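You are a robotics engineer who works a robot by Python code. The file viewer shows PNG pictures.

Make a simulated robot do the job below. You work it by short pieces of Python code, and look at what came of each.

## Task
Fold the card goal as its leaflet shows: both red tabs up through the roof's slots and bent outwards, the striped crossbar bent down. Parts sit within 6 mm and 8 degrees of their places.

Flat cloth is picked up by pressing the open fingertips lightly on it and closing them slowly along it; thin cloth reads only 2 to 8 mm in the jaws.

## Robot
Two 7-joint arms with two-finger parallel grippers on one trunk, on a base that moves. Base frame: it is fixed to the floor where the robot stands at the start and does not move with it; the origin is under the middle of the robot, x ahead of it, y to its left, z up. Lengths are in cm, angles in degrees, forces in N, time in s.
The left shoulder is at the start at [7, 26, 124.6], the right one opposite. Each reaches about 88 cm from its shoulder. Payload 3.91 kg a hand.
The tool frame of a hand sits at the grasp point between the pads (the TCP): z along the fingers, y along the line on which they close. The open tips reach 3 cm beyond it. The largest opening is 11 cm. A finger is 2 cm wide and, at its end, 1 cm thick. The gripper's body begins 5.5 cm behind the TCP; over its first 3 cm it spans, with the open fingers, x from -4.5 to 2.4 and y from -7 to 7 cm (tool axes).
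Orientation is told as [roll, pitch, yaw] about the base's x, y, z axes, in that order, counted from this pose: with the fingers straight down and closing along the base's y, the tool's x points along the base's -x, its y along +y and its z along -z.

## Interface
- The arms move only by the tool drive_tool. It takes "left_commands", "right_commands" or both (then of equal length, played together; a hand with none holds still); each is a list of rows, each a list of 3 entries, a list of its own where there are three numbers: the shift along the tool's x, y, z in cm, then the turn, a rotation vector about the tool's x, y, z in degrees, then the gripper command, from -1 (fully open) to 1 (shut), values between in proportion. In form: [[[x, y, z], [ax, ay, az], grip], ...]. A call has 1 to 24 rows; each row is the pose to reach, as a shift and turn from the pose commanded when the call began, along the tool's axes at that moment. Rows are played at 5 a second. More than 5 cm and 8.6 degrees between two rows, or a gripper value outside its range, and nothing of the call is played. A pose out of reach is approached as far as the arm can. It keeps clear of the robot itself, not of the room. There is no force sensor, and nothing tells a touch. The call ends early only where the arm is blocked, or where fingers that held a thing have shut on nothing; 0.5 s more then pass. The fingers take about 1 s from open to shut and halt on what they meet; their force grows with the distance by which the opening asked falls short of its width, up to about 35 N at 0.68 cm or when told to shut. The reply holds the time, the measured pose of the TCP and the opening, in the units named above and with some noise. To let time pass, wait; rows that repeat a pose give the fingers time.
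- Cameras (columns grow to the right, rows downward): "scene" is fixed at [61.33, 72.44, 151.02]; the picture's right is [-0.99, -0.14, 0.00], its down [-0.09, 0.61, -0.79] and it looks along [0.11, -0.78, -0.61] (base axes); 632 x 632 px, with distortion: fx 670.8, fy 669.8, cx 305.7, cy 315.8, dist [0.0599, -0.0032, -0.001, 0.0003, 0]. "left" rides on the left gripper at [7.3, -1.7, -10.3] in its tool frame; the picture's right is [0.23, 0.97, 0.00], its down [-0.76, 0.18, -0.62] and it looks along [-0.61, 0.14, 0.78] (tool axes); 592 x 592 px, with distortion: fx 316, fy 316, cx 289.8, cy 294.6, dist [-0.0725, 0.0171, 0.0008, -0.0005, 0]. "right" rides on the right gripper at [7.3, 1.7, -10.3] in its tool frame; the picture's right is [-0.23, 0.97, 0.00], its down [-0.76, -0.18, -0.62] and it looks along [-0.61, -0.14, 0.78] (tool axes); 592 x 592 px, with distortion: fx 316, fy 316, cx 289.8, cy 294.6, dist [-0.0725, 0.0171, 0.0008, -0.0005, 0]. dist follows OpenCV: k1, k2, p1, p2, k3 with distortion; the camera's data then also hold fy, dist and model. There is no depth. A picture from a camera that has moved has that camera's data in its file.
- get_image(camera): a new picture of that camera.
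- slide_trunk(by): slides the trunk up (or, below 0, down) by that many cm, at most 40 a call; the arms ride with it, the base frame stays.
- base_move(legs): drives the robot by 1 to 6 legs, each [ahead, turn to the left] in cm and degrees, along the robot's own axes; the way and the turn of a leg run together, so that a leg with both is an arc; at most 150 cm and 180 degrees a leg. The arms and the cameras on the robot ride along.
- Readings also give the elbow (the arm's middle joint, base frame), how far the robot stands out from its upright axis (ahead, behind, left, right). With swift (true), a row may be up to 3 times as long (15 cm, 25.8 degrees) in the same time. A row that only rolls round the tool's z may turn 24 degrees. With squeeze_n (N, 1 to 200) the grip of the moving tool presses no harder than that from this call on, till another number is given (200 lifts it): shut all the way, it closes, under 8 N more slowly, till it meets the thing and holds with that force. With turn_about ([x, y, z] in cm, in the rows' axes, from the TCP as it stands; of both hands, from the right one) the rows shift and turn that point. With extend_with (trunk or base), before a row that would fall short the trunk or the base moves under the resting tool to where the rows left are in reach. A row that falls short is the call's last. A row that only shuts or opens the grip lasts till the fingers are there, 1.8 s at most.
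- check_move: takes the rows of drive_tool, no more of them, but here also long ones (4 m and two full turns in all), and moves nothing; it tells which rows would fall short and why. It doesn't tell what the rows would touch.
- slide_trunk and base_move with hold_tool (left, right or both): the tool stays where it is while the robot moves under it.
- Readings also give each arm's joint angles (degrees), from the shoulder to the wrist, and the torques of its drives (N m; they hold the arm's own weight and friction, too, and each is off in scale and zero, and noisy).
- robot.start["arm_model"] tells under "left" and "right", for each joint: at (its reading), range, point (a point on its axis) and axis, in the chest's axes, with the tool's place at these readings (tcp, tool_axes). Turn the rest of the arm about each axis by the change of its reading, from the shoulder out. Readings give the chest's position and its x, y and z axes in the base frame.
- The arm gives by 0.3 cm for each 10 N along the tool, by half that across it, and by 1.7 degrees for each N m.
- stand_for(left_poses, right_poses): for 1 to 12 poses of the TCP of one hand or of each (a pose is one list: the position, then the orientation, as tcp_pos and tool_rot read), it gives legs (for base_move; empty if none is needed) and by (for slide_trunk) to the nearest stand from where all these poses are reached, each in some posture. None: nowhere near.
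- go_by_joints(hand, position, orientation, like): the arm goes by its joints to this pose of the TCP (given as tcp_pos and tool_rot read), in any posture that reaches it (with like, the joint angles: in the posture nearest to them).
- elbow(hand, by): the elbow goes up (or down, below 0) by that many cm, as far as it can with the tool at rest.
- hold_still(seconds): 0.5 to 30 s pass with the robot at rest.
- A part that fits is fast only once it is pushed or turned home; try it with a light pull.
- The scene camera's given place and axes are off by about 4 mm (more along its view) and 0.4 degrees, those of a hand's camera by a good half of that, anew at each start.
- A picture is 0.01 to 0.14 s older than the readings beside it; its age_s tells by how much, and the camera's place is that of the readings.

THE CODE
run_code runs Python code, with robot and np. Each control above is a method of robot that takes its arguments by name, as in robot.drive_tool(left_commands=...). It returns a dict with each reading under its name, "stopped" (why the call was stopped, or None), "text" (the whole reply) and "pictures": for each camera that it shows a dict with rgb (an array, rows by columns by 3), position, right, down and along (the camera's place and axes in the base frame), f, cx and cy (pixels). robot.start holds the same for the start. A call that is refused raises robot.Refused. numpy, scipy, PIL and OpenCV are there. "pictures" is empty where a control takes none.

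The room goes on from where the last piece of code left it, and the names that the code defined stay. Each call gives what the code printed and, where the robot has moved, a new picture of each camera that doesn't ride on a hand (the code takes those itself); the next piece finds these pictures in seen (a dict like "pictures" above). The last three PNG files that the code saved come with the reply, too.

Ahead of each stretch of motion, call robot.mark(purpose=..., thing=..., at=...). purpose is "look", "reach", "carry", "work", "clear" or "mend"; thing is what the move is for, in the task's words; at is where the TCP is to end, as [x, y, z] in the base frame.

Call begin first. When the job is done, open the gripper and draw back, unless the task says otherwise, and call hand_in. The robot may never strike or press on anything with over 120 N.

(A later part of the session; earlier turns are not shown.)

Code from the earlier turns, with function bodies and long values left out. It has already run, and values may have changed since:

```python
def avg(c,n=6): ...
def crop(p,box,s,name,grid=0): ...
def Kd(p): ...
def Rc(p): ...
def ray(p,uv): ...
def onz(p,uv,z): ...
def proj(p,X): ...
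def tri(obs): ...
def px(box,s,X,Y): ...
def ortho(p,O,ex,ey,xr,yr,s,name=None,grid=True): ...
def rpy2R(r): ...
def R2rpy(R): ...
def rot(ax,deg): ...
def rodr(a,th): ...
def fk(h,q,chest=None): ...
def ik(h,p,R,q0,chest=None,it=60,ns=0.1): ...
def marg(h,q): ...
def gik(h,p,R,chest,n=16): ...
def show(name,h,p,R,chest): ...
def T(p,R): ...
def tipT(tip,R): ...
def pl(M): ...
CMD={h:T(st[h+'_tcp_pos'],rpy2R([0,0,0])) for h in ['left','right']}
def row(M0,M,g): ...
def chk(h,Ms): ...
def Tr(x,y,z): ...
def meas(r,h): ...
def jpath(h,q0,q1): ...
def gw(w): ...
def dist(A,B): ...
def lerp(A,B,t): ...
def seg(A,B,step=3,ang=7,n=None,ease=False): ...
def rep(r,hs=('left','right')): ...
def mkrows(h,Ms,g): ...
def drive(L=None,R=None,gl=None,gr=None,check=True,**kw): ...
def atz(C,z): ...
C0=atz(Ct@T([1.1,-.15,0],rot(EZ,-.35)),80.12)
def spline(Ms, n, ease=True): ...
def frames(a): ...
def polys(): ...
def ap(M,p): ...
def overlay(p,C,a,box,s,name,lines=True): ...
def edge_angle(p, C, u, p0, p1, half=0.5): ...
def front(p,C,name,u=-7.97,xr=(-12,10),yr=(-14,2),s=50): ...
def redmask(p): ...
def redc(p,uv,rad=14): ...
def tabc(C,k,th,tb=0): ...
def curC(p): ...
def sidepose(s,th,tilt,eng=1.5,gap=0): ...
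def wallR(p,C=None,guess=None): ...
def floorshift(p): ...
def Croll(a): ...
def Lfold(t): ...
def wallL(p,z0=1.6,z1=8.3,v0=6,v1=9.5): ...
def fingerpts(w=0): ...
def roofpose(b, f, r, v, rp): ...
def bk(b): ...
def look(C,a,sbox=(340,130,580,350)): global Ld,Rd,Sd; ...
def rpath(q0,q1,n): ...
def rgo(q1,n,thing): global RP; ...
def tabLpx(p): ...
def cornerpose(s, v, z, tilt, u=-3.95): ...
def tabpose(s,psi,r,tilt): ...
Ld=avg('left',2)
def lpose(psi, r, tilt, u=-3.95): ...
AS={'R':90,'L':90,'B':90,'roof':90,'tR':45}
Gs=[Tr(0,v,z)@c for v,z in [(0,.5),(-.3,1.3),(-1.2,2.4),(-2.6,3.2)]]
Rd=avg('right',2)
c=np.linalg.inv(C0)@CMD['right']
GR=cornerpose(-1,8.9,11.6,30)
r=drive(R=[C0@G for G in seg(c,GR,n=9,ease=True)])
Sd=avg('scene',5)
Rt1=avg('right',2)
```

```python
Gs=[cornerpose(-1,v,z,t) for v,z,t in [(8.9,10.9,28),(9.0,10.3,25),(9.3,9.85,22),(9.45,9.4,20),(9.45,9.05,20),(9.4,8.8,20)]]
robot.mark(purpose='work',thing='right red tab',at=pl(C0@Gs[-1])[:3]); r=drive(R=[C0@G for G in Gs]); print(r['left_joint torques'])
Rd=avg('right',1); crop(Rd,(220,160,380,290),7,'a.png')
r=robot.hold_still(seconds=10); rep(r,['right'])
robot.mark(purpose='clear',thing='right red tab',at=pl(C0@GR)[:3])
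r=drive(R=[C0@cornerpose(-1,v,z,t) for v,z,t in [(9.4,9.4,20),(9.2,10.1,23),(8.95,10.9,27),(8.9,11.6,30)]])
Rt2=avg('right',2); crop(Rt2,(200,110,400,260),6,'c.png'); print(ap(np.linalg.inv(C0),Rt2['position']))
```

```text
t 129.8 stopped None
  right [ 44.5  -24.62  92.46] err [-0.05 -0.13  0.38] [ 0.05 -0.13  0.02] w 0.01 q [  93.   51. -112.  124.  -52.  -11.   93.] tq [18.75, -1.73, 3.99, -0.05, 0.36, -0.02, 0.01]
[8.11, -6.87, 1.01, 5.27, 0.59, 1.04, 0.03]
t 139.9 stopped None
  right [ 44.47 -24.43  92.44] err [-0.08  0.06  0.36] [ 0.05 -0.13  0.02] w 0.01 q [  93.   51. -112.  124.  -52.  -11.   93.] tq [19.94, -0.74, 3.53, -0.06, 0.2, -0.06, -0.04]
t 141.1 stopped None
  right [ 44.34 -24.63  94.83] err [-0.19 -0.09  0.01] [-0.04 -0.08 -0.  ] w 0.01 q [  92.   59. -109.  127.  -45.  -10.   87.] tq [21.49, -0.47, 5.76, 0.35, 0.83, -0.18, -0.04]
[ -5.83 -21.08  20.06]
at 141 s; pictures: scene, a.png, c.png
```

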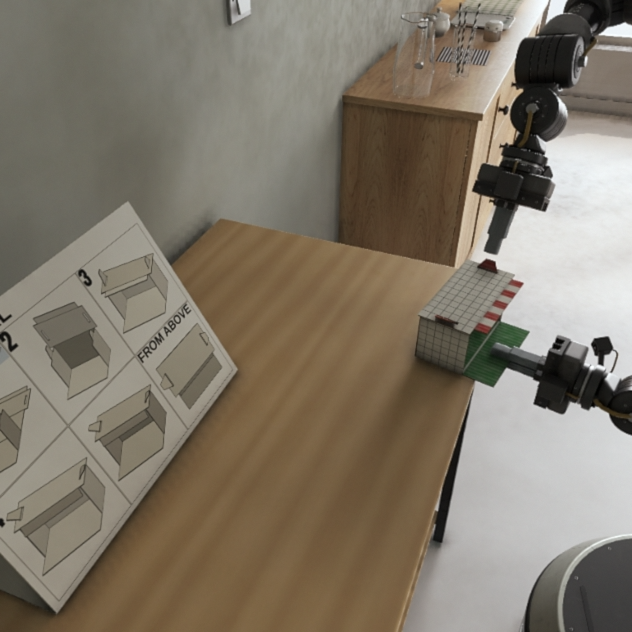

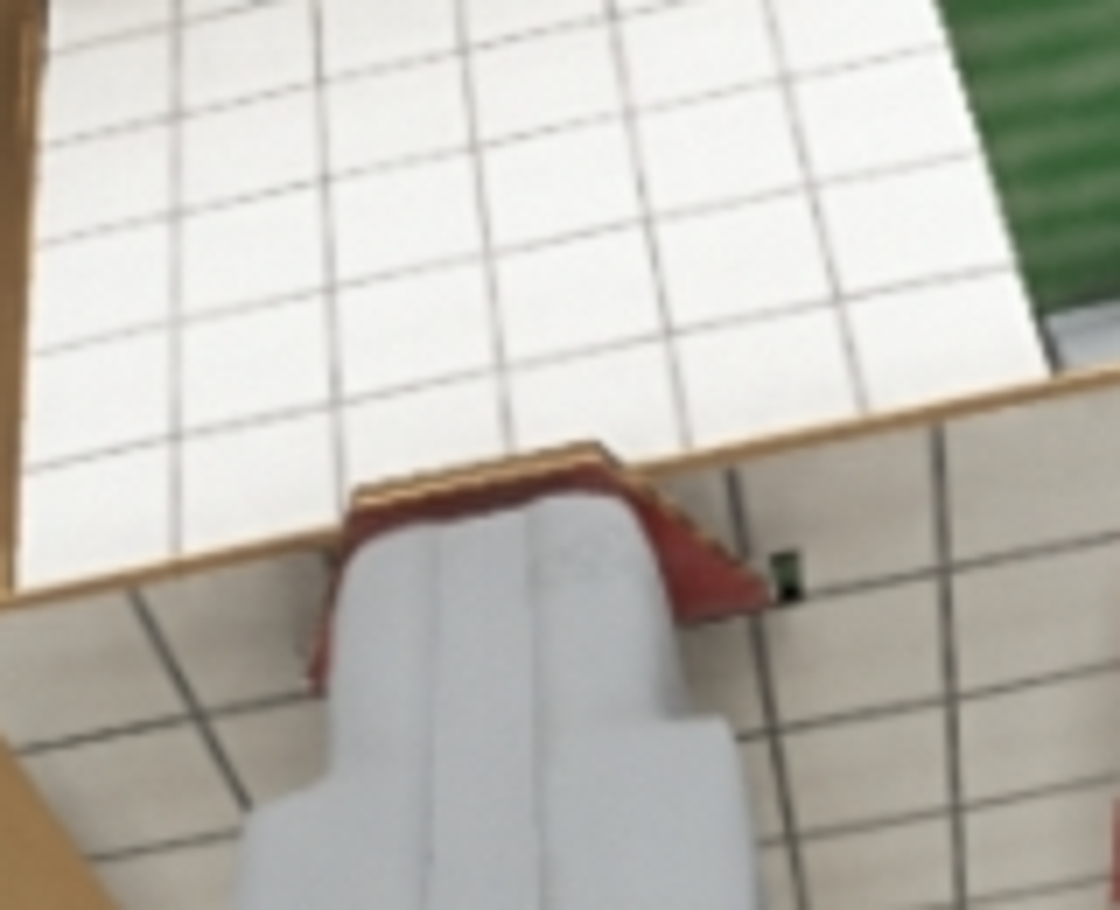

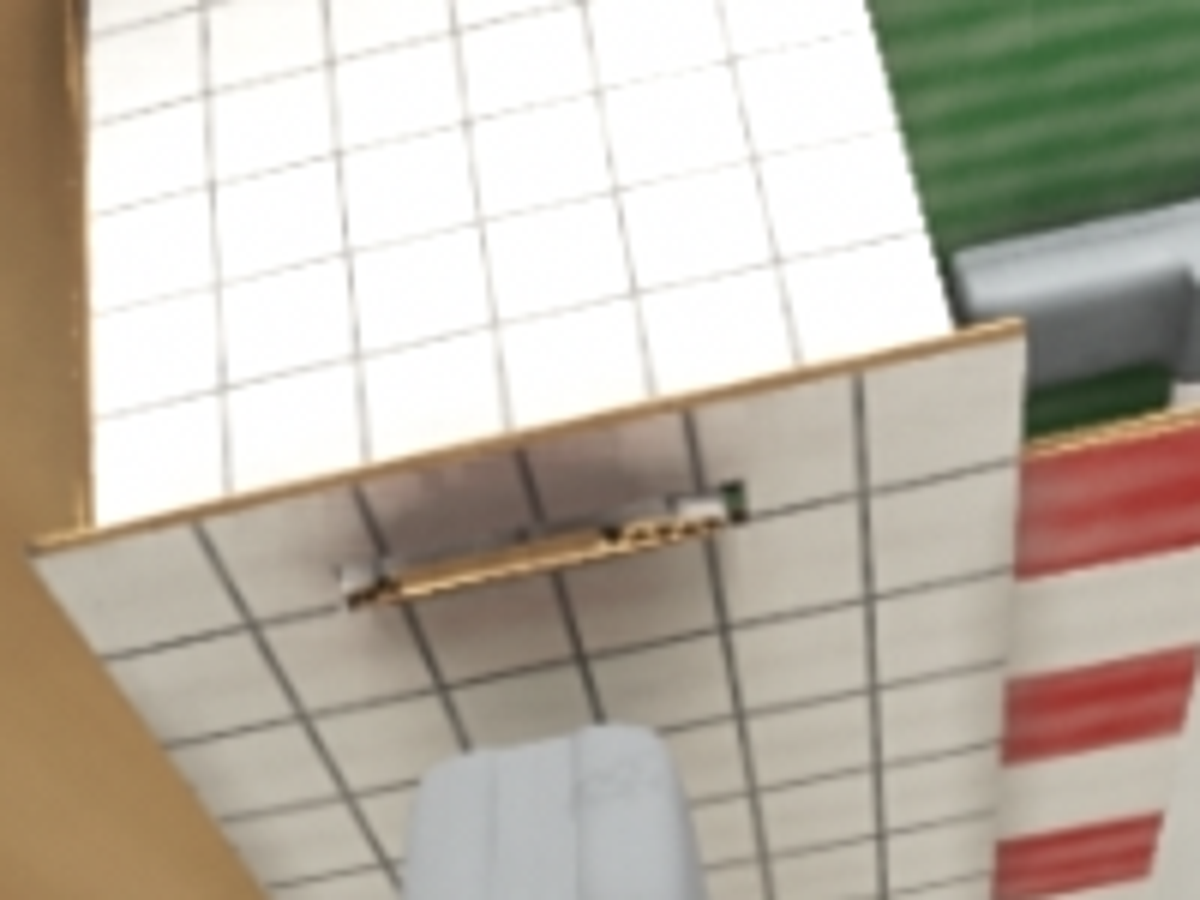

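```python
g=np.linspace(-1,1,21)
TP=np.array([(x,y,3) for x in g for y in g]+[(x,y*(1 if z>.25 else 1.65),z) for z in np.arange(2.9,-3,-.1) for x in g[::2] for y in (-1,1)])
HB=np.array([-8.33,0,9.02])
def barpose(a,v=-3.7,rp=[0,-70,60]):
    R=rpy2R(rp); t=np.radians(a); d=np.array([-np.cos(t),0,-np.sin(t)]); n=np.array([np.sin(t),0,-np.cos(t)])
    Q=(TP-[0,0,3])@R.T; h=Q@n; rr=Q@d
    off=1.45-(rr+2.5*(h.max()-h)).min(); hm=h[rr+off<=2.0].max()
    return tipT(HB+[0,v,0]+off*d+(-.08-hm)*n,R)
for a in range(0,150,10): print(a,ap(barpose(a),[0,0,3]),end='; ')
c=np.linalg.inv(C0)@CMD['right']; A=Tr(0,0,1)@barpose(0)
chk('right',[C0@G for G in [A]+[barpose(a) for a in [0,45,90,120,140]]])
robot.mark(purpose='reach',thing='striped crossbar',at=pl(C0@A)[:3])
Gs=spline([c,Tr(0,0,1)@lerp(c,A,.7),A],10); print([ap(G,[1,0,3]) for G in Gs])
r=drive(R=[C0@G for G in Gs]); print(r['left_joint torques'])
robot.mark(purpose='work',thing='striped crossbar',at=pl(C0@barpose(60))[:3])
r=drive(R=[C0@barpose(a) for a in [0,12,25,38,50,60]]); print(r['left_joint torques'])
AS.update(tR=50,tL=52,bar=60)
look(C0,AS,(410,240,560,390)); front(Ld,curC(Ld),'a.png');
```

```text
0 [-10.48  -3.7   10.04]; 10 [-10.47  -3.7    9.79]; 20 [-10.41  -3.7    9.54]; 30 [-10.32  -3.7    9.3 ]; 40 [-10.19  -3.7    9.09]; 50 [-10.02  -3.7    8.9 ]; 60 [-9.91 -3.7   8.58]; 70 [-9.87 -3.7   7.58]; 80 [-9.7  -3.7   6.67]; 90 [-9.45 -3.7   6.63]; 100 [-9.19 -3.7   6.64]; 110 [-8.88 -3.7   6.49]; 120 [-8.22 -3.7   6.17]; 130 [-7.29 -3.7   5.48]; 140 [-6.37 -3.7   5.23]; every row is in reach
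[array([-4.4 , -8.55, 11.55]), array([-5.01, -8.07, 11.5 ]), array([-5.74, -7.51, 11.45]), array([-6.54, -6.9 , 11.42]), array([-7.37, -6.27, 11.4 ]), array([-8.19, -5.67, 11.41]), array([-8.96, -5.12, 11.23]), array([-9.66, -4.64, 10.76]), array([-10.23,  -4.26,  10.38]), array([-10.65,  -4.  ,  10.1 ])]
t 143.7 stopped None
  right [ 38.78 -18.08  92.24] err [-0.03 -0.01  0.05] [-0.03 -0.02 -0.24] w 0.01 q [  31.   57. -100.  138.   48.  -32.   24.] tq [11.37, 7.67, 3.36, 4.55, 0.56, 0.94, -0.07]
[9.06, -6.67, 1.13, 4.99, 0.57, 0.84, 0.04]
t 145.3 stopped None
  right [ 39.15 -18.31  89.9 ] err [-0.17  0.01  0.17] [ 0.42 -0.44  0.03] w 0.01 q [  30.   56. -100.  134.   48.  -28.   27.] tq [10.96, 9.16, 2.29, 2.25, 0.73, -0.53, -0.09]
[7.94, -6.17, 0.69, 5.77, 0.71, 1.01, 0.01]
(96.85, 8.5, 79) (79.38, 5.71) [-0.13  0.1 ]
at 145 s; pictures: scene, c.png, b.png, a.png
```

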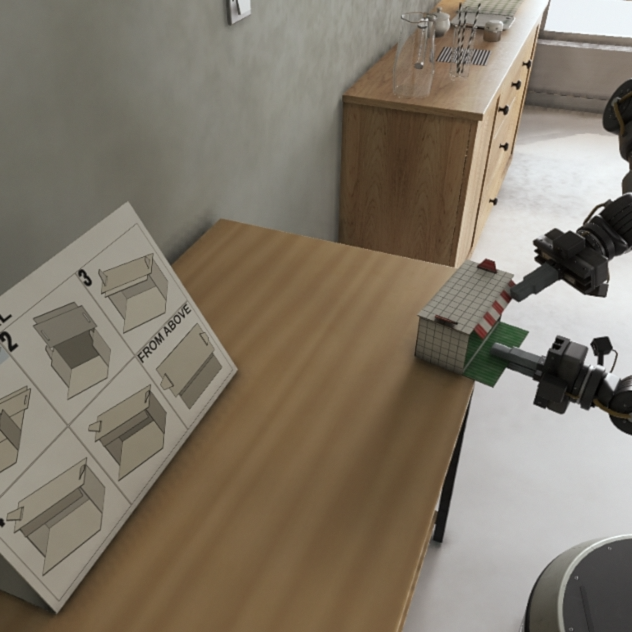

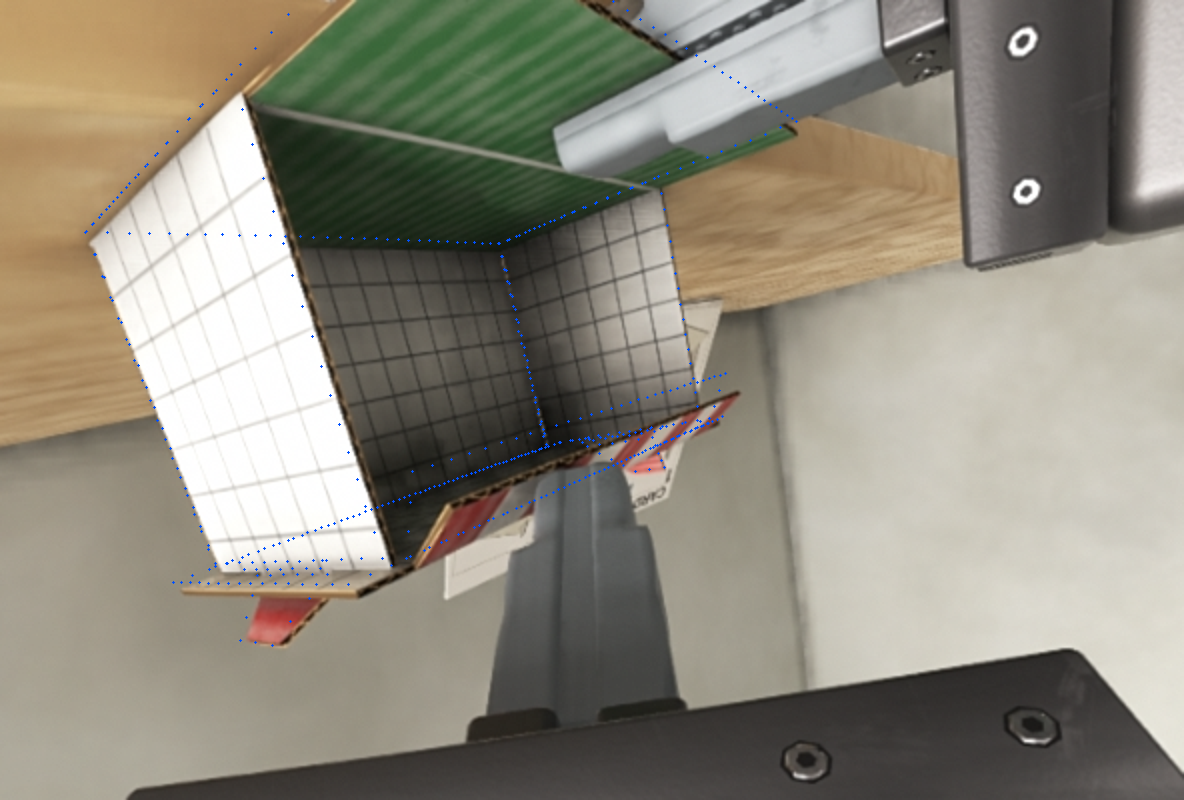

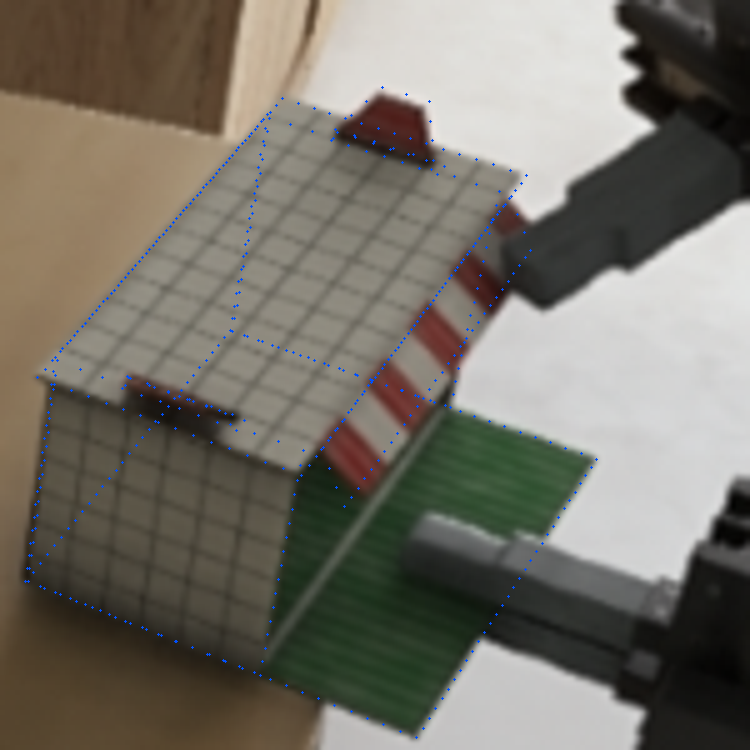

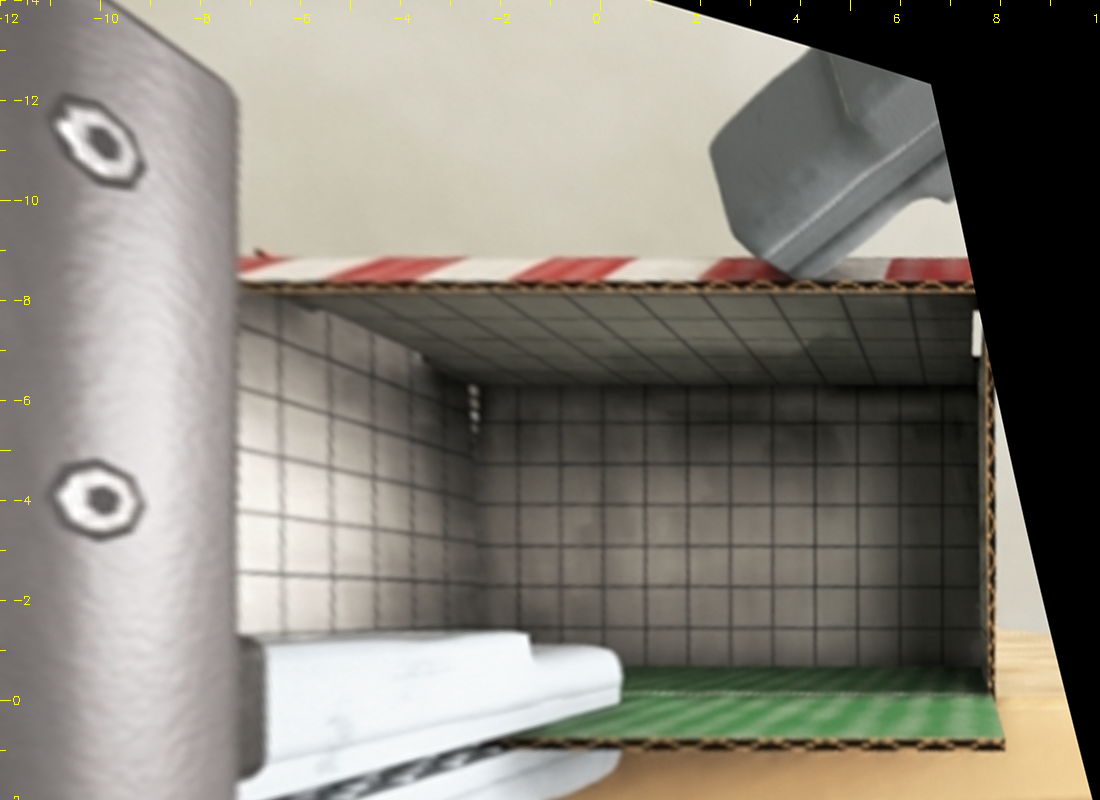

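```python
def side(p,C,name,v=-7.8,xr=(-1,13),yr=(-12.5,-4.5),s=90): return ortho(p,ap(C,[0,v,0]),-C[:3,0],-C[:3,2],xr,yr,s,name)
side(Rd,C0,'b.png')
def bp(u,z): return C0@tipT([u,-3.7,z],rpy2R([0,-70,60]))
robot.mark(purpose='work',thing='striped crossbar',at=pl(bp(-8.75,6.75))[:3])
r=drive(R=[bp(u,z) for u,z in [(-9.75,8.2),(-9.6,7.75),(-9.45,7.3),(-9.25,6.95),(-9.0,6.8),(-8.75,6.75)]]); print(r['left_joint torques'],r['left_tcp_pos'],r['left_tool_rot'])
Rd=avg('right',2);Ld=avg('left',1); side(Rd,C0,'c.png'); front(Ld,curC(Ld),'a.png');
```

```text
t 146.9 stopped None
  right [ 40.07 -18.55  88.1 ] err [-0.3   0.26  0.2 ] [ 0.37 -0.47  0.14] w 0.01 q [  31.   56. -100.  129.   45.  -25.   31.] tq [12.51, 10.64, 3.26, 0.63, 1.15, -1.39, 0.03]
[7.67, -6.19, 0.58, 5.5, 0.72, 0.99, -0.04] [40.99, -12.28, 80.14] [-89.8, -0.1, 64.6]
at 147 s; pictures: scene, b.png, c.png, a.png
```

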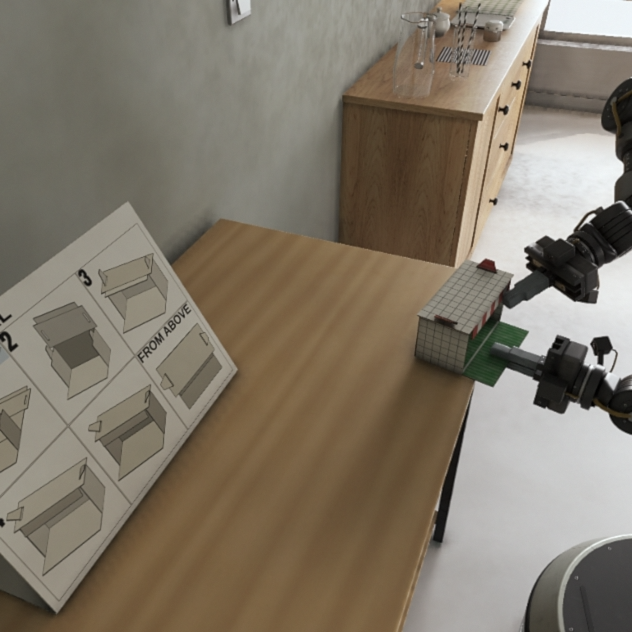

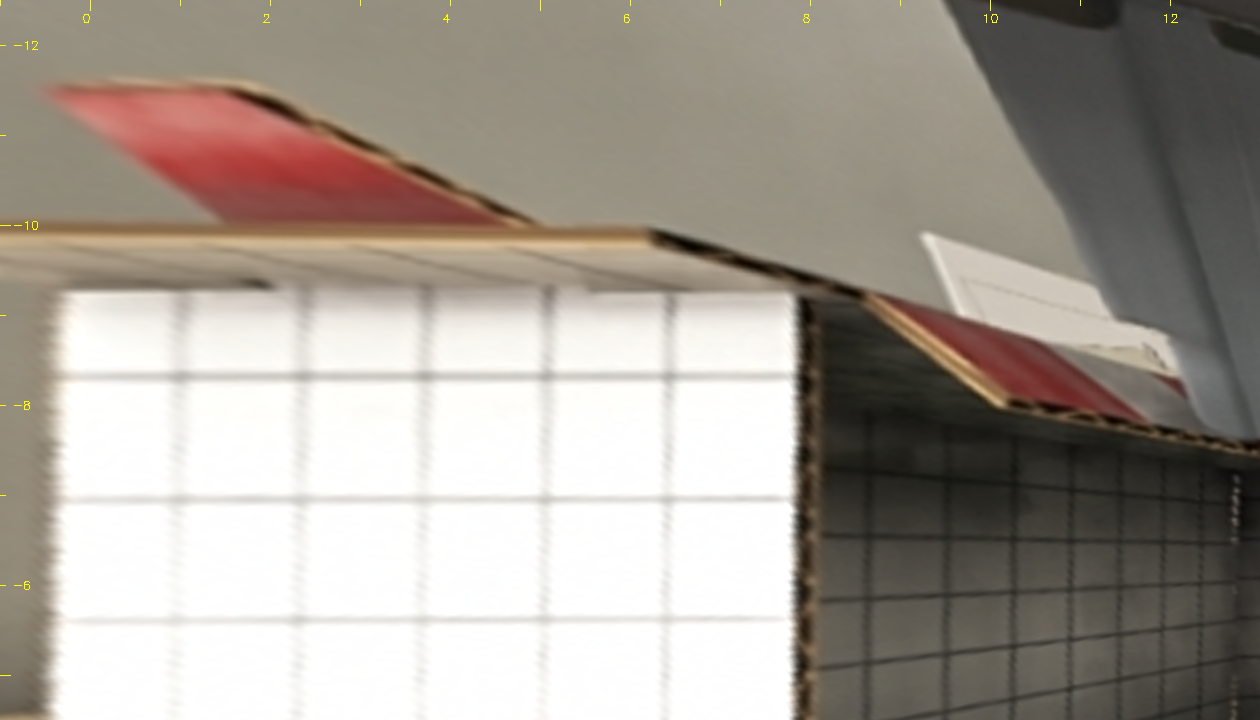

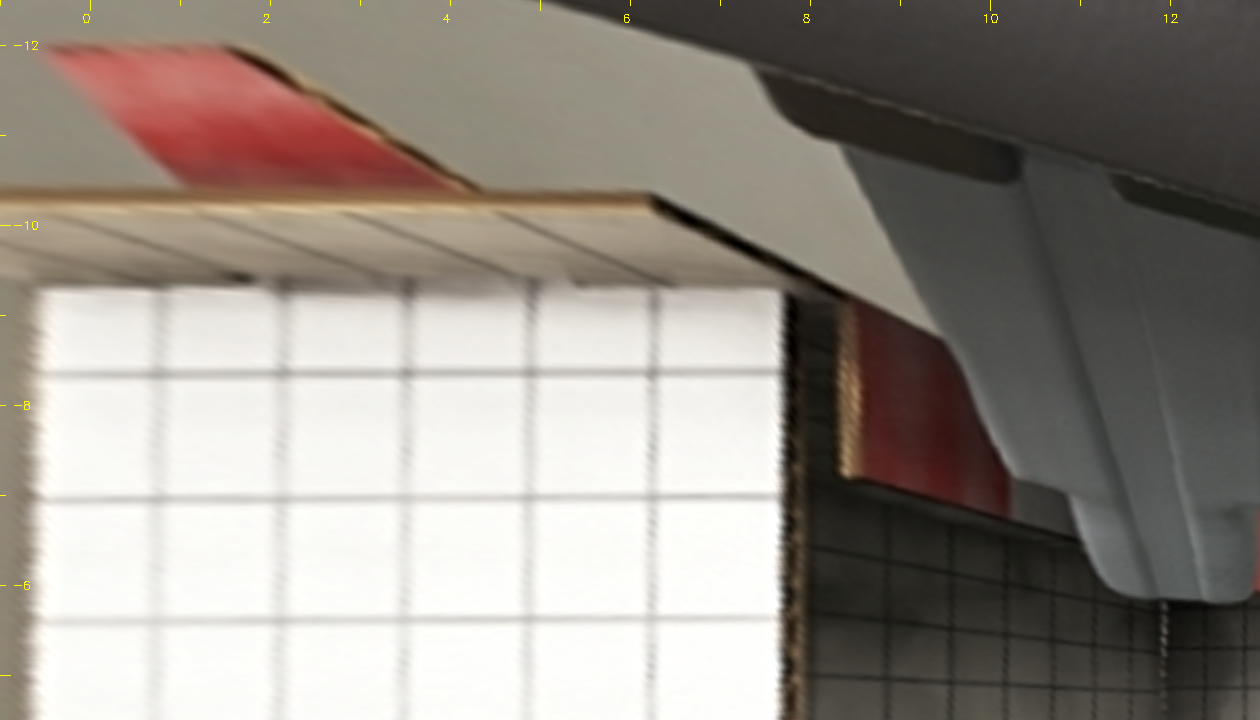

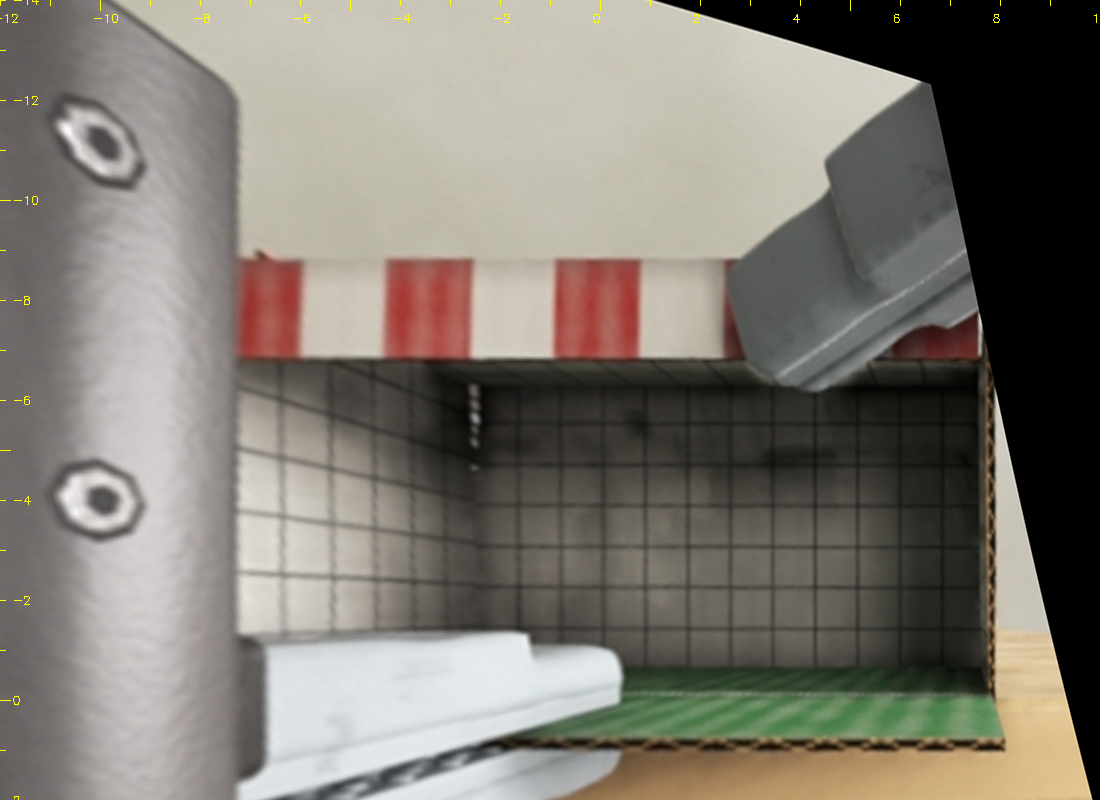

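```python
robot.mark(purpose='work',thing='striped crossbar',at=pl(bp(-7.85,6.8))[:3])
r=drive(R=[bp(u,z) for u,z in [(-8.65,6.5),(-8.4,6.5),(-8.1,6.6),(-7.85,6.8)]]); print(r['left_joint torques'],r['left_tcp_pos'],r['left_tool_rot'])
Rd=avg('right',2);Ld=avg('left',1); side(Rd,C0,'c.png'); front(Ld,curC(Ld),'a.png');
```

```text
t 148.1 stopped None
  right [ 40.9  -19.05  87.93] err [-0.28  0.15 -0.02] [ 0.11 -0.04  0.34] w 0.01 q [  32.   57. -100.  128.   44.  -26.   33.] tq [15.71, 10.3, 4.58, 2.32, 1.56, -0.13, 0.07]
[6.08, -5.56, 0.27, 5.2, 0.67, 0.7, -0.01] [40.98, -12.41, 80.16] [-89.7, -0.1, 64.7]
at 148 s; pictures: scene, c.png, a.png
```

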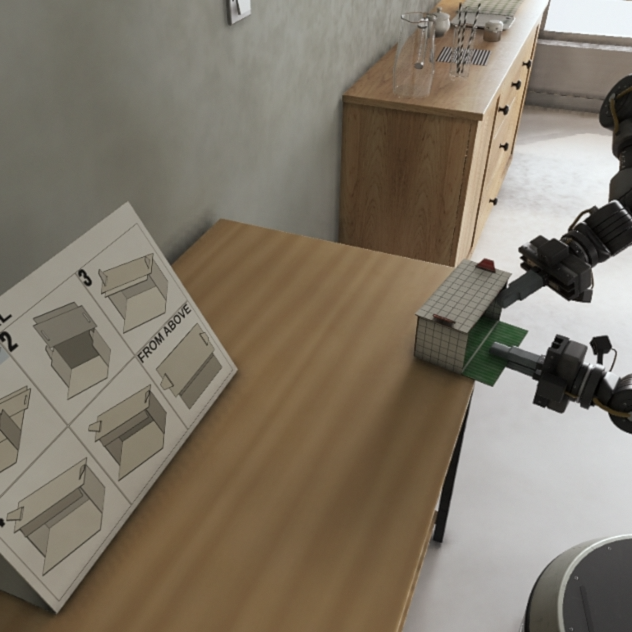

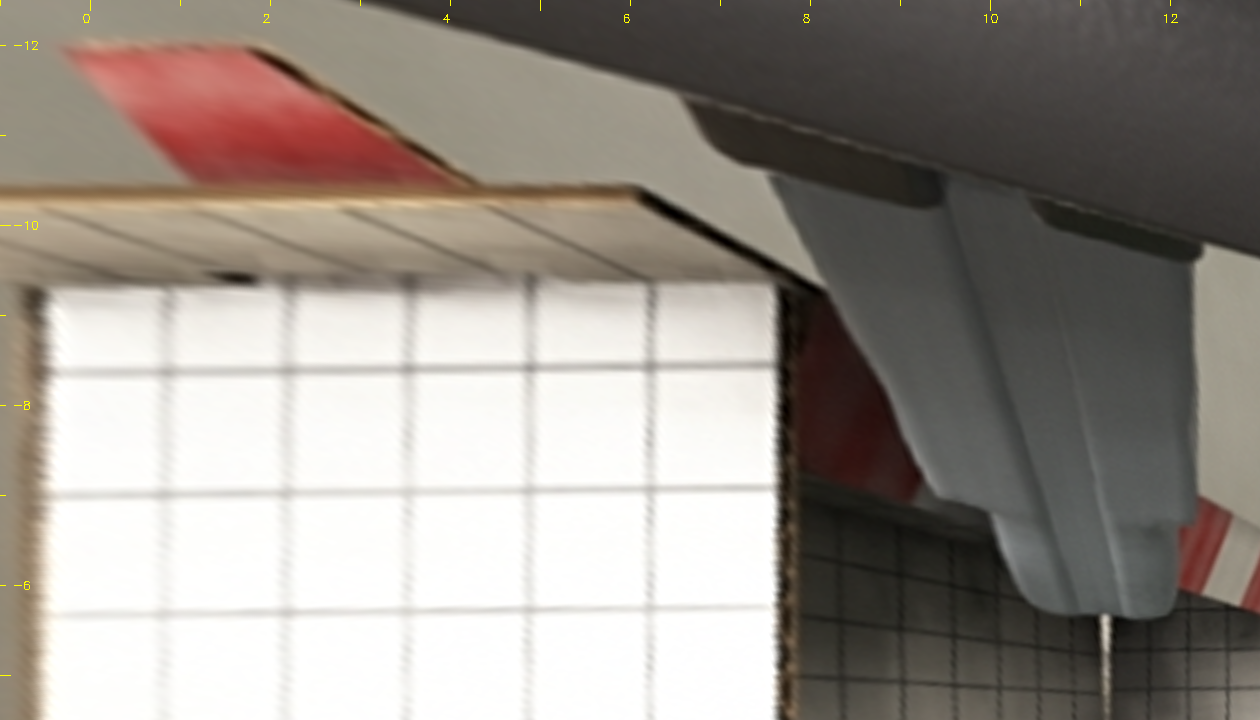

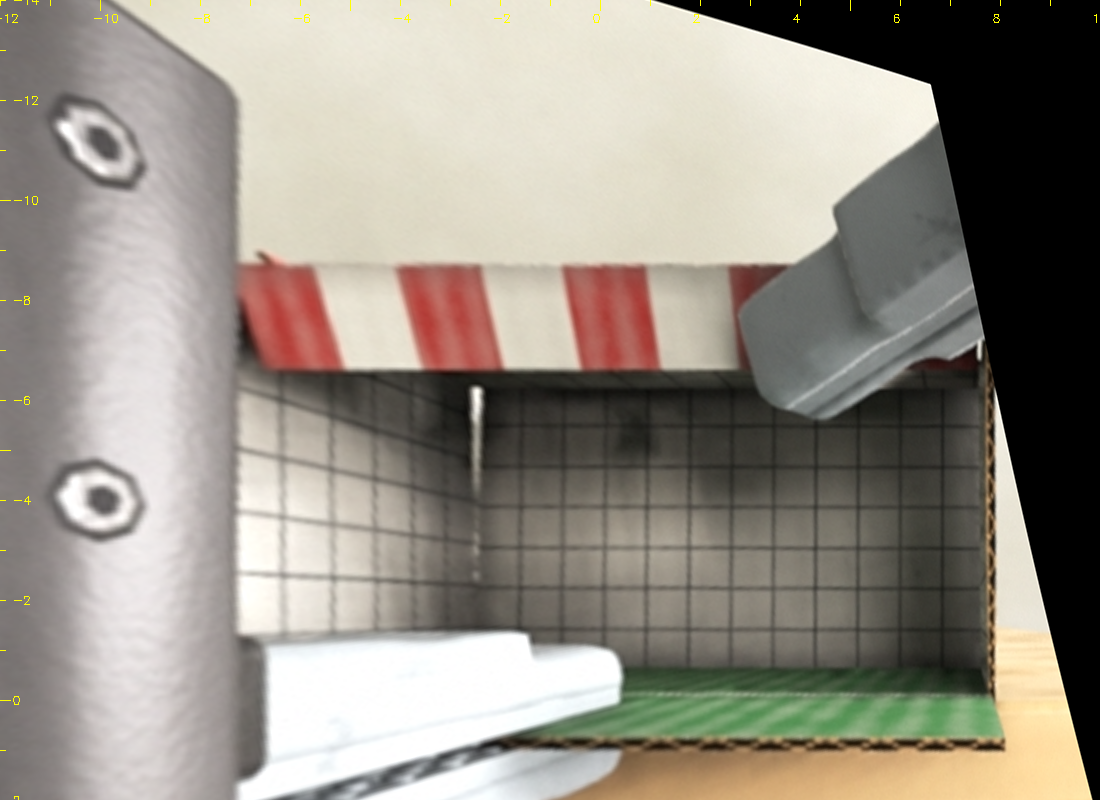

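```python
r=drive(R=[bp(u,z) for u,z in [(-7.55,6.92),(-7.3,7.1)]]); print(r['left_joint torques'],r['left_tcp_pos'],r['left_tool_rot'])
Rd=avg('right',2);Ld=avg('left',1); side(Rd,C0,'c.png'); front(Ld,curC(Ld),'a.png');
```

```text
t 148.9 stopped None
  right [ 41.36 -19.33  88.19] err [-0.32  0.1  -0.06] [0.06 0.04 0.24] w 0.01 q [  33.   57. -100.  128.   42.  -26.   35.] tq [17.47, 10.99, 5.45, 2.09, 2.13, -0.06, 0.05]
[4.22, -4.61, 0.15, 4.64, 0.72, 0.61, -0.04] [41.11, -12.44, 80.26] [-89.6, 0.0, 65.0]
at 149 s; pictures: scene, c.png, a.png
```

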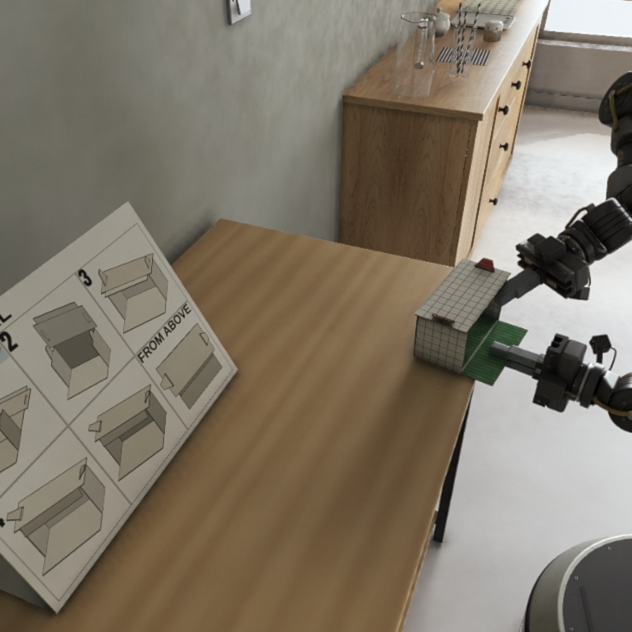

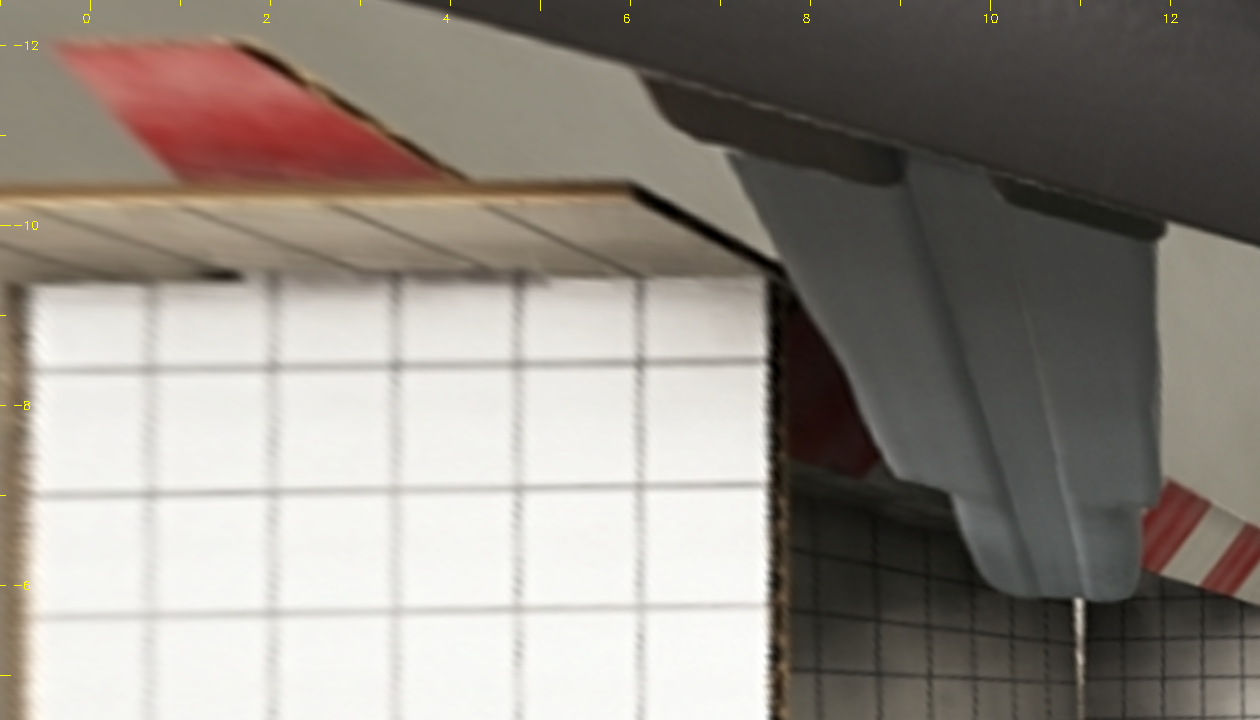

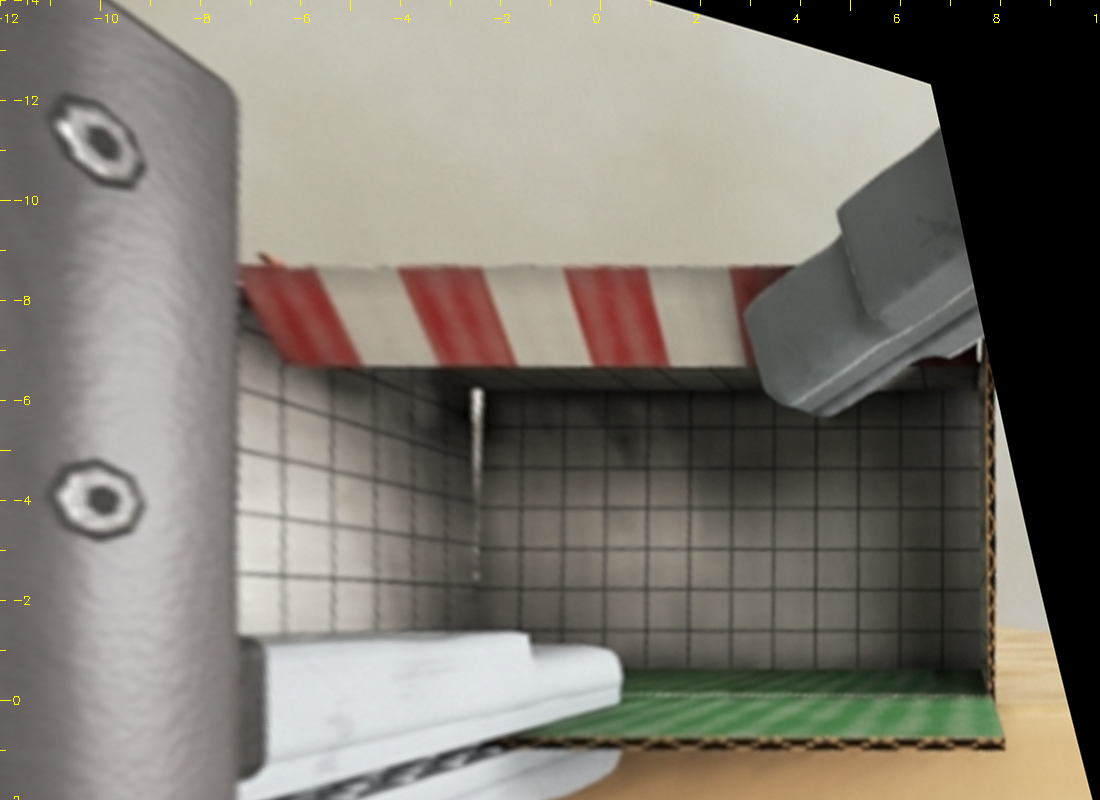

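```python
r=robot.hold_still(seconds=8); rep(r)
robot.mark(purpose='clear',thing='striped crossbar',at=pl(bp(-11,7))[:3])
r=drive(R=[bp(u,z) for u,z in [(-7.7,6.85),(-8.3,6.65),(-9,6.6),(-9.8,6.7),(-10.5,6.9),(-11,7)]]); print(r['left_joint torques'],r['left_tcp_pos'],r['left_tool_rot'])
Rd=avg('right',2);Ld=avg('left',2); side(Rd,C0,'c.png'); front(Ld,curC(Ld),'a.png');
Sd=avg('scene',4);AS['bar']=65;overlay(Sd,C0,AS,(410,240,530,380),8,'b.png')
```

```text
t 156.9 stopped None
  left [ 41.13 -12.44  80.26] err [ 0.25 -0.18  0.14] [0.21 0.45 0.45] w 0.08 q [ 10.  -3. -84.  75.  58.  -3. 104.] tq [4.22, -4.32, -0.18, 4.68, 0.6, 0.62, 0.03]
  right [ 41.41 -19.34  88.2 ] err [-0.27  0.09 -0.05] [0.08 0.06 0.33] w 0.01 q [  33.   57. -100.  128.   42.  -26.   35.] tq [16.78, 9.84, 5.36, 2.32, 2.03, 0.18, -0.04]
t 158.4 stopped None
  right [ 38.18 -17.87  88.12] err [-0.16 -0.02 -0.03] [ 0.   -0.   -0.05] w 0.01 q [  28.   55. -102.  132.   50.  -27.   25.] tq [11.16, 7.34, 3.31, 4.18, 0.63, 0.94, -0.1]
[9.07, -6.1, 1.12, 5.47, 0.51, 0.8, 0.0] [40.84, -12.26, 80.09] [-89.9, -0.2, 64.6]
at 158 s; pictures: scene, c.png, a.png, b.png
```

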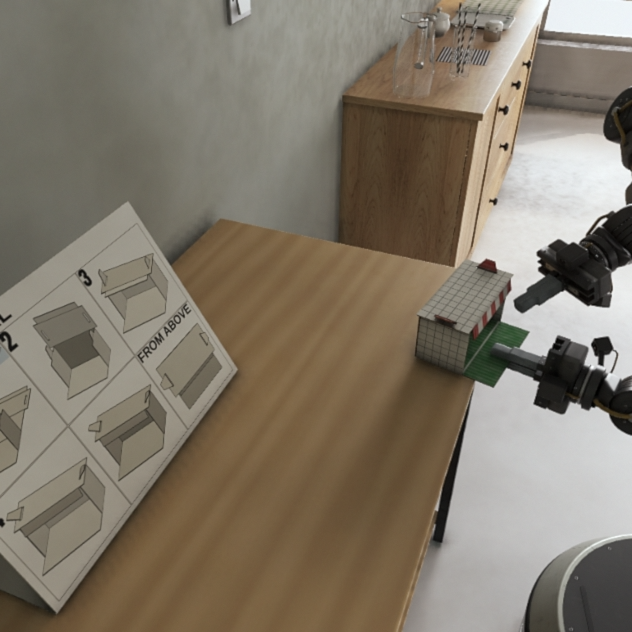

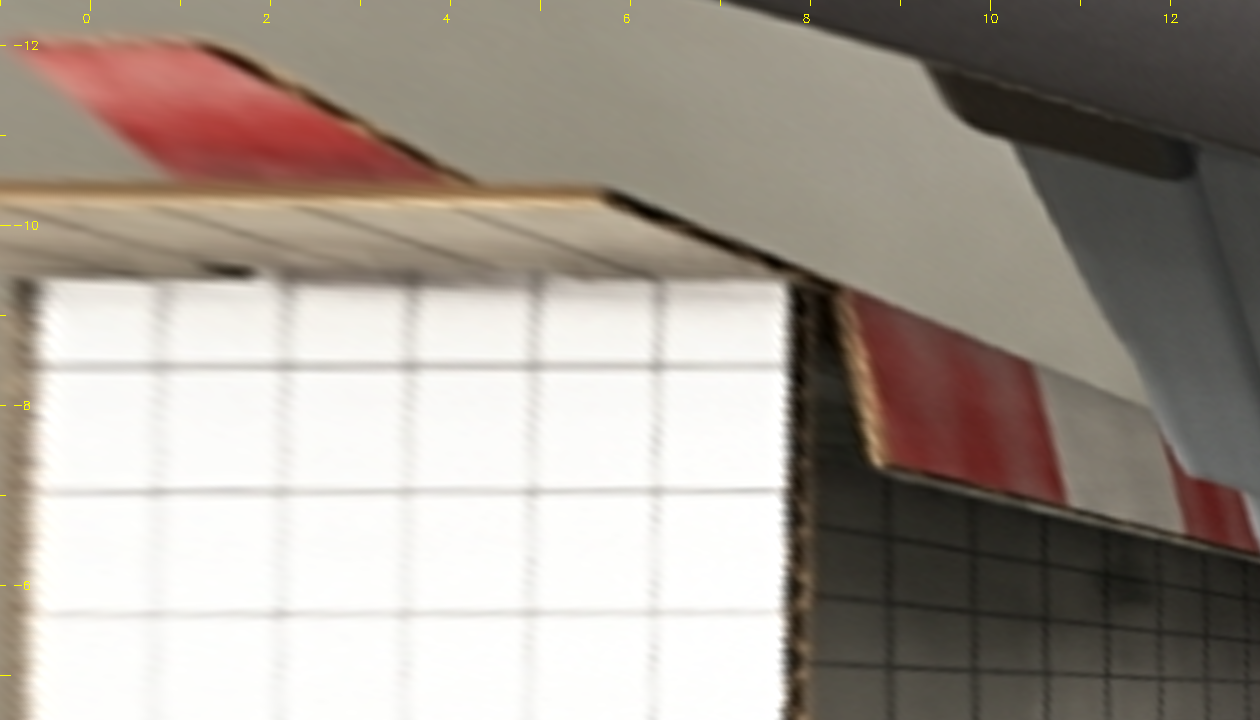

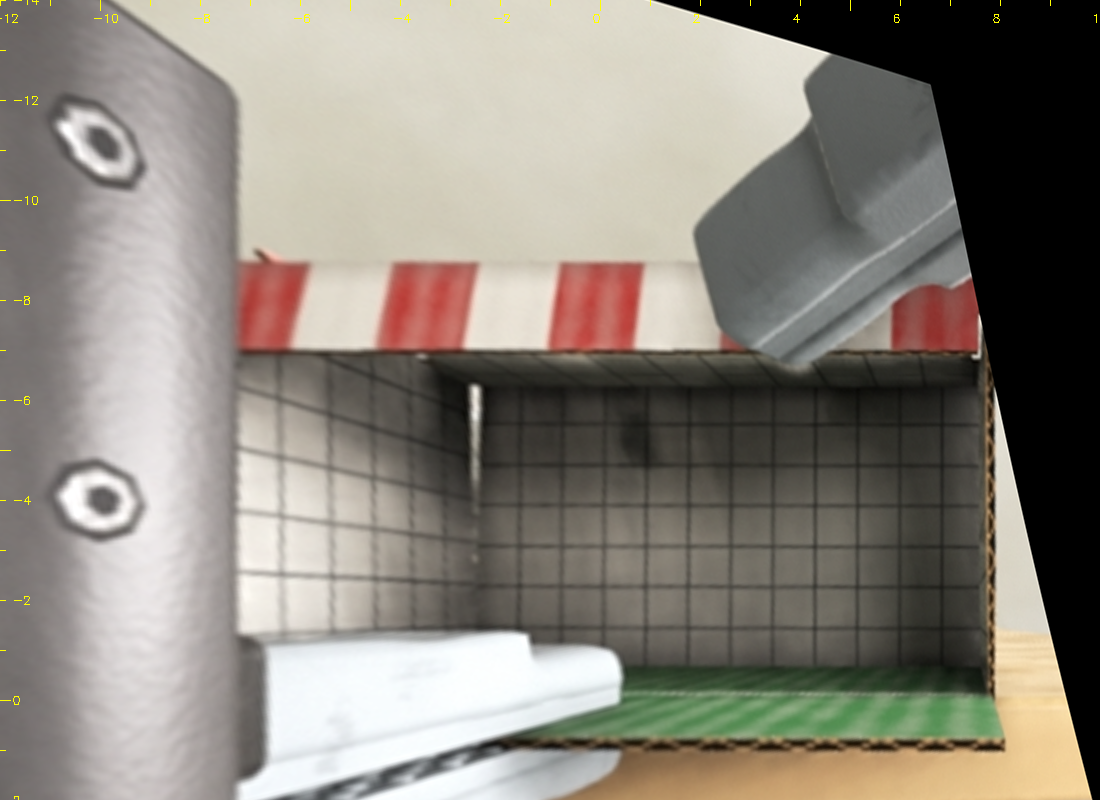

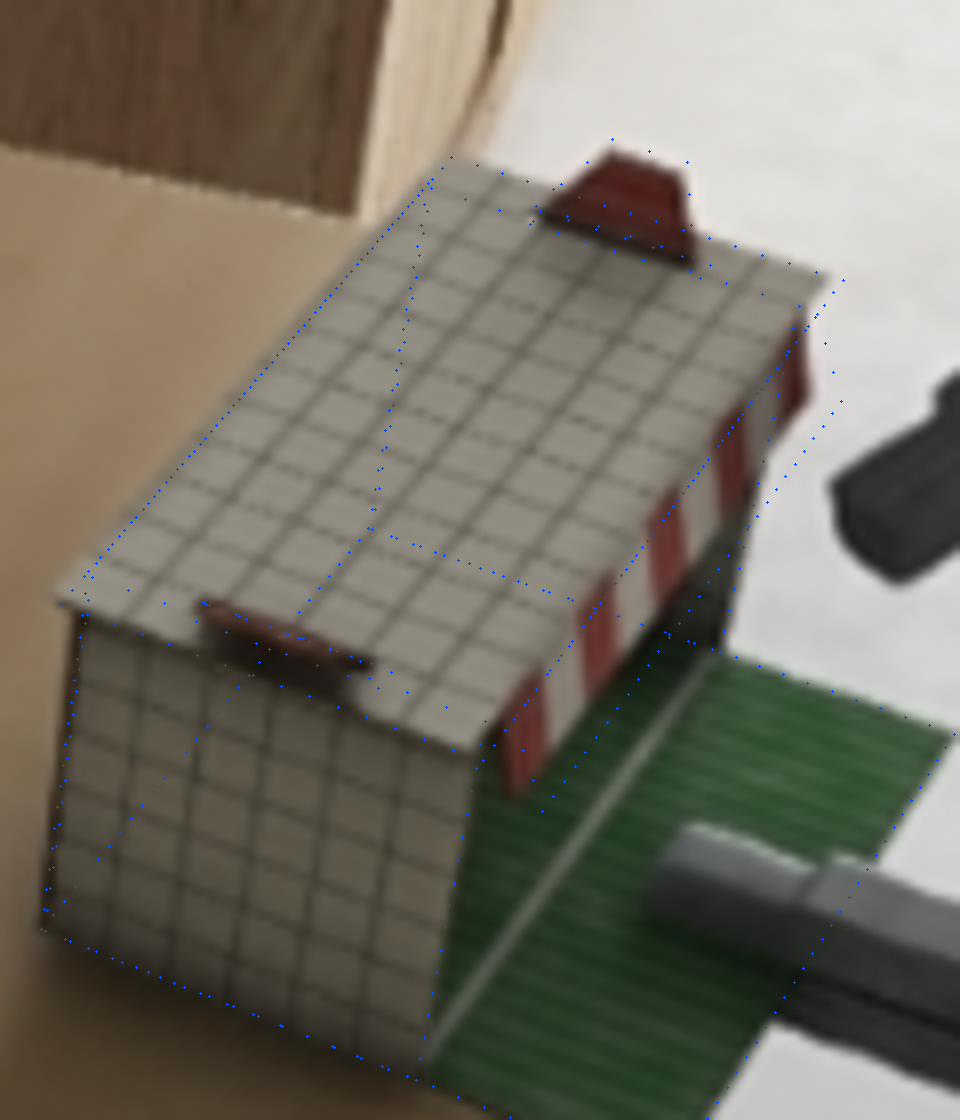

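```python
def barang(p):
    a=front(p,curC(p),None,xr=(-5.2,-1.6),yr=(-8.6,-7.3),s=100).astype(np.float32); m=(a[...,0]-a[...,1]); m=np.clip((m-np.percentile(m,15))/(np.percentile(m,70)-np.percentile(m,15)),0,1)>.5
    cx=(m*np.arange(m.shape[1])).sum(1)/m.sum(1)/100-5.2; z=8.6-np.arange(len(cx))/100; k=np.polyfit(z,cx,1)
    lat=7.31-np.polyval(k,8.75); best=None
    for t in np.arange(50,100,.1):
        D=14.55;H=(8.75-1.8)*D/14.76;V=lat*D/14.76;d2=D-2*np.cos(np.radians(t))
        s=(-V*14.76/d2+lat)/((H-2*np.sin(np.radians(t)))*14.76/d2-(8.75-1.8))
        if best is None or abs(s-k[0])<best[0]: best=(abs(s-k[0]),t)
    return round(float(best[1]),1)
print(barang(Ld)); Lbar=Ld
c=np.linalg.inv(C0)@CMD['right']
Gs=spline([c,Tr(-.2,-.5,5)@c,GR],12)
robot.mark(purpose='reach',thing='right red tab',at=pl(C0@GR)[:3]); r=drive(R=[C0@G for G in Gs])
Rt3=avg('right',2); crop(Rt3,(200,110,400,260),6,'a.png'); print(ap(np.linalg.inv(C0),Rt3['position']))
def pressR(ts):
    Gs=[cornerpose(-1,v,z,t) for v,z,t in [(8.95,10.9,28),(9.15,10.3,25),(9.4,9.85,22),(9.55,9.4,20),(9.55,9.05,20),(9.5,8.8,20)]]
    robot.mark(purpose='work',thing='right red tab',at=pl(C0@Gs[-1])[:3]); r=drive(R=[C0@G for G in Gs])
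    for t in ts: r=robot.hold_still(seconds=t); rep(r,['right'])
    crop(avg('right',1),(220,160,380,290),7,'b.png')
    robot.mark(purpose='clear',thing='right red tab',at=pl(C0@GR)[:3])
    r=drive(R=[C0@cornerpose(-1,v,z,t) for v,z,t in [(9.5,9.4,20),(9.3,10.1,23),(9.0,10.9,27),(8.9,11.6,30)]])
pressR([30,15])
Rt4=avg('right',2); crop(Rt4,(200,110,400,260),6,'c.png'); print(ap(np.linalg.inv(C0),Rt4['position']))
Ld=avg('left',2); print(barang(Ld))
```

```text
76.2
t 161.2 stopped None
  right [ 44.52 -24.63  94.92] err [-0.01 -0.09  0.1 ] [ 0.   -0.    0.15] w 0.01 q [  92.   59. -109.  126.  -45.   -9.   86.] tq [23.07, -1.06, 5.39, 0.0, 0.78, 0.04, -0.09]
[ -5.55 -21.01  19.9 ]
t 162.6 stopped None
  right [ 44.47 -24.54  92.45] err [-0.04  0.05  0.37] [ 0.09 -0.04  0.15] w 0.01 q [  92.   51. -111.  124.  -53.  -11.   92.] tq [17.19, -0.47, 3.13, -0.18, 0.21, -0.25, -0.08]
t 192.6 stopped None
  right [ 44.48 -24.49  92.45] err [-0.03  0.1   0.37] [ 0.18 -0.09  0.15] w 0.01 q [  92.   51. -111.  124.  -53.  -11.   92.] tq [18.53, -0.49, 2.94, -0.26, -0.09, -0.21, -0.11]
t 207.6 stopped None
  right [ 44.63 -24.52  92.61] err [0.12 0.07 0.53] [ 0.18 -0.09  0.15] w 0.01 q [  92.   51. -111.  124.  -53.  -11.   92.] tq [18.7, -0.33, 2.98, -0.29, -0.11, -0.19, -0.02]
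t 208.9 stopped None
  right [ 44.56 -24.41  94.88] err [0.03 0.13 0.06] [-0.07 -0.16  0.15] w 0.01 q [  92.   59. -110.  127.  -44.   -9.   87.] tq [21.53, -0.72, 5.34, 0.43, 0.83, -0.15, -0.06]
[ -5.78 -21.01  19.9 ]
76.1
at 209 s; pictures: scene, a.png, b.png, c.png
```

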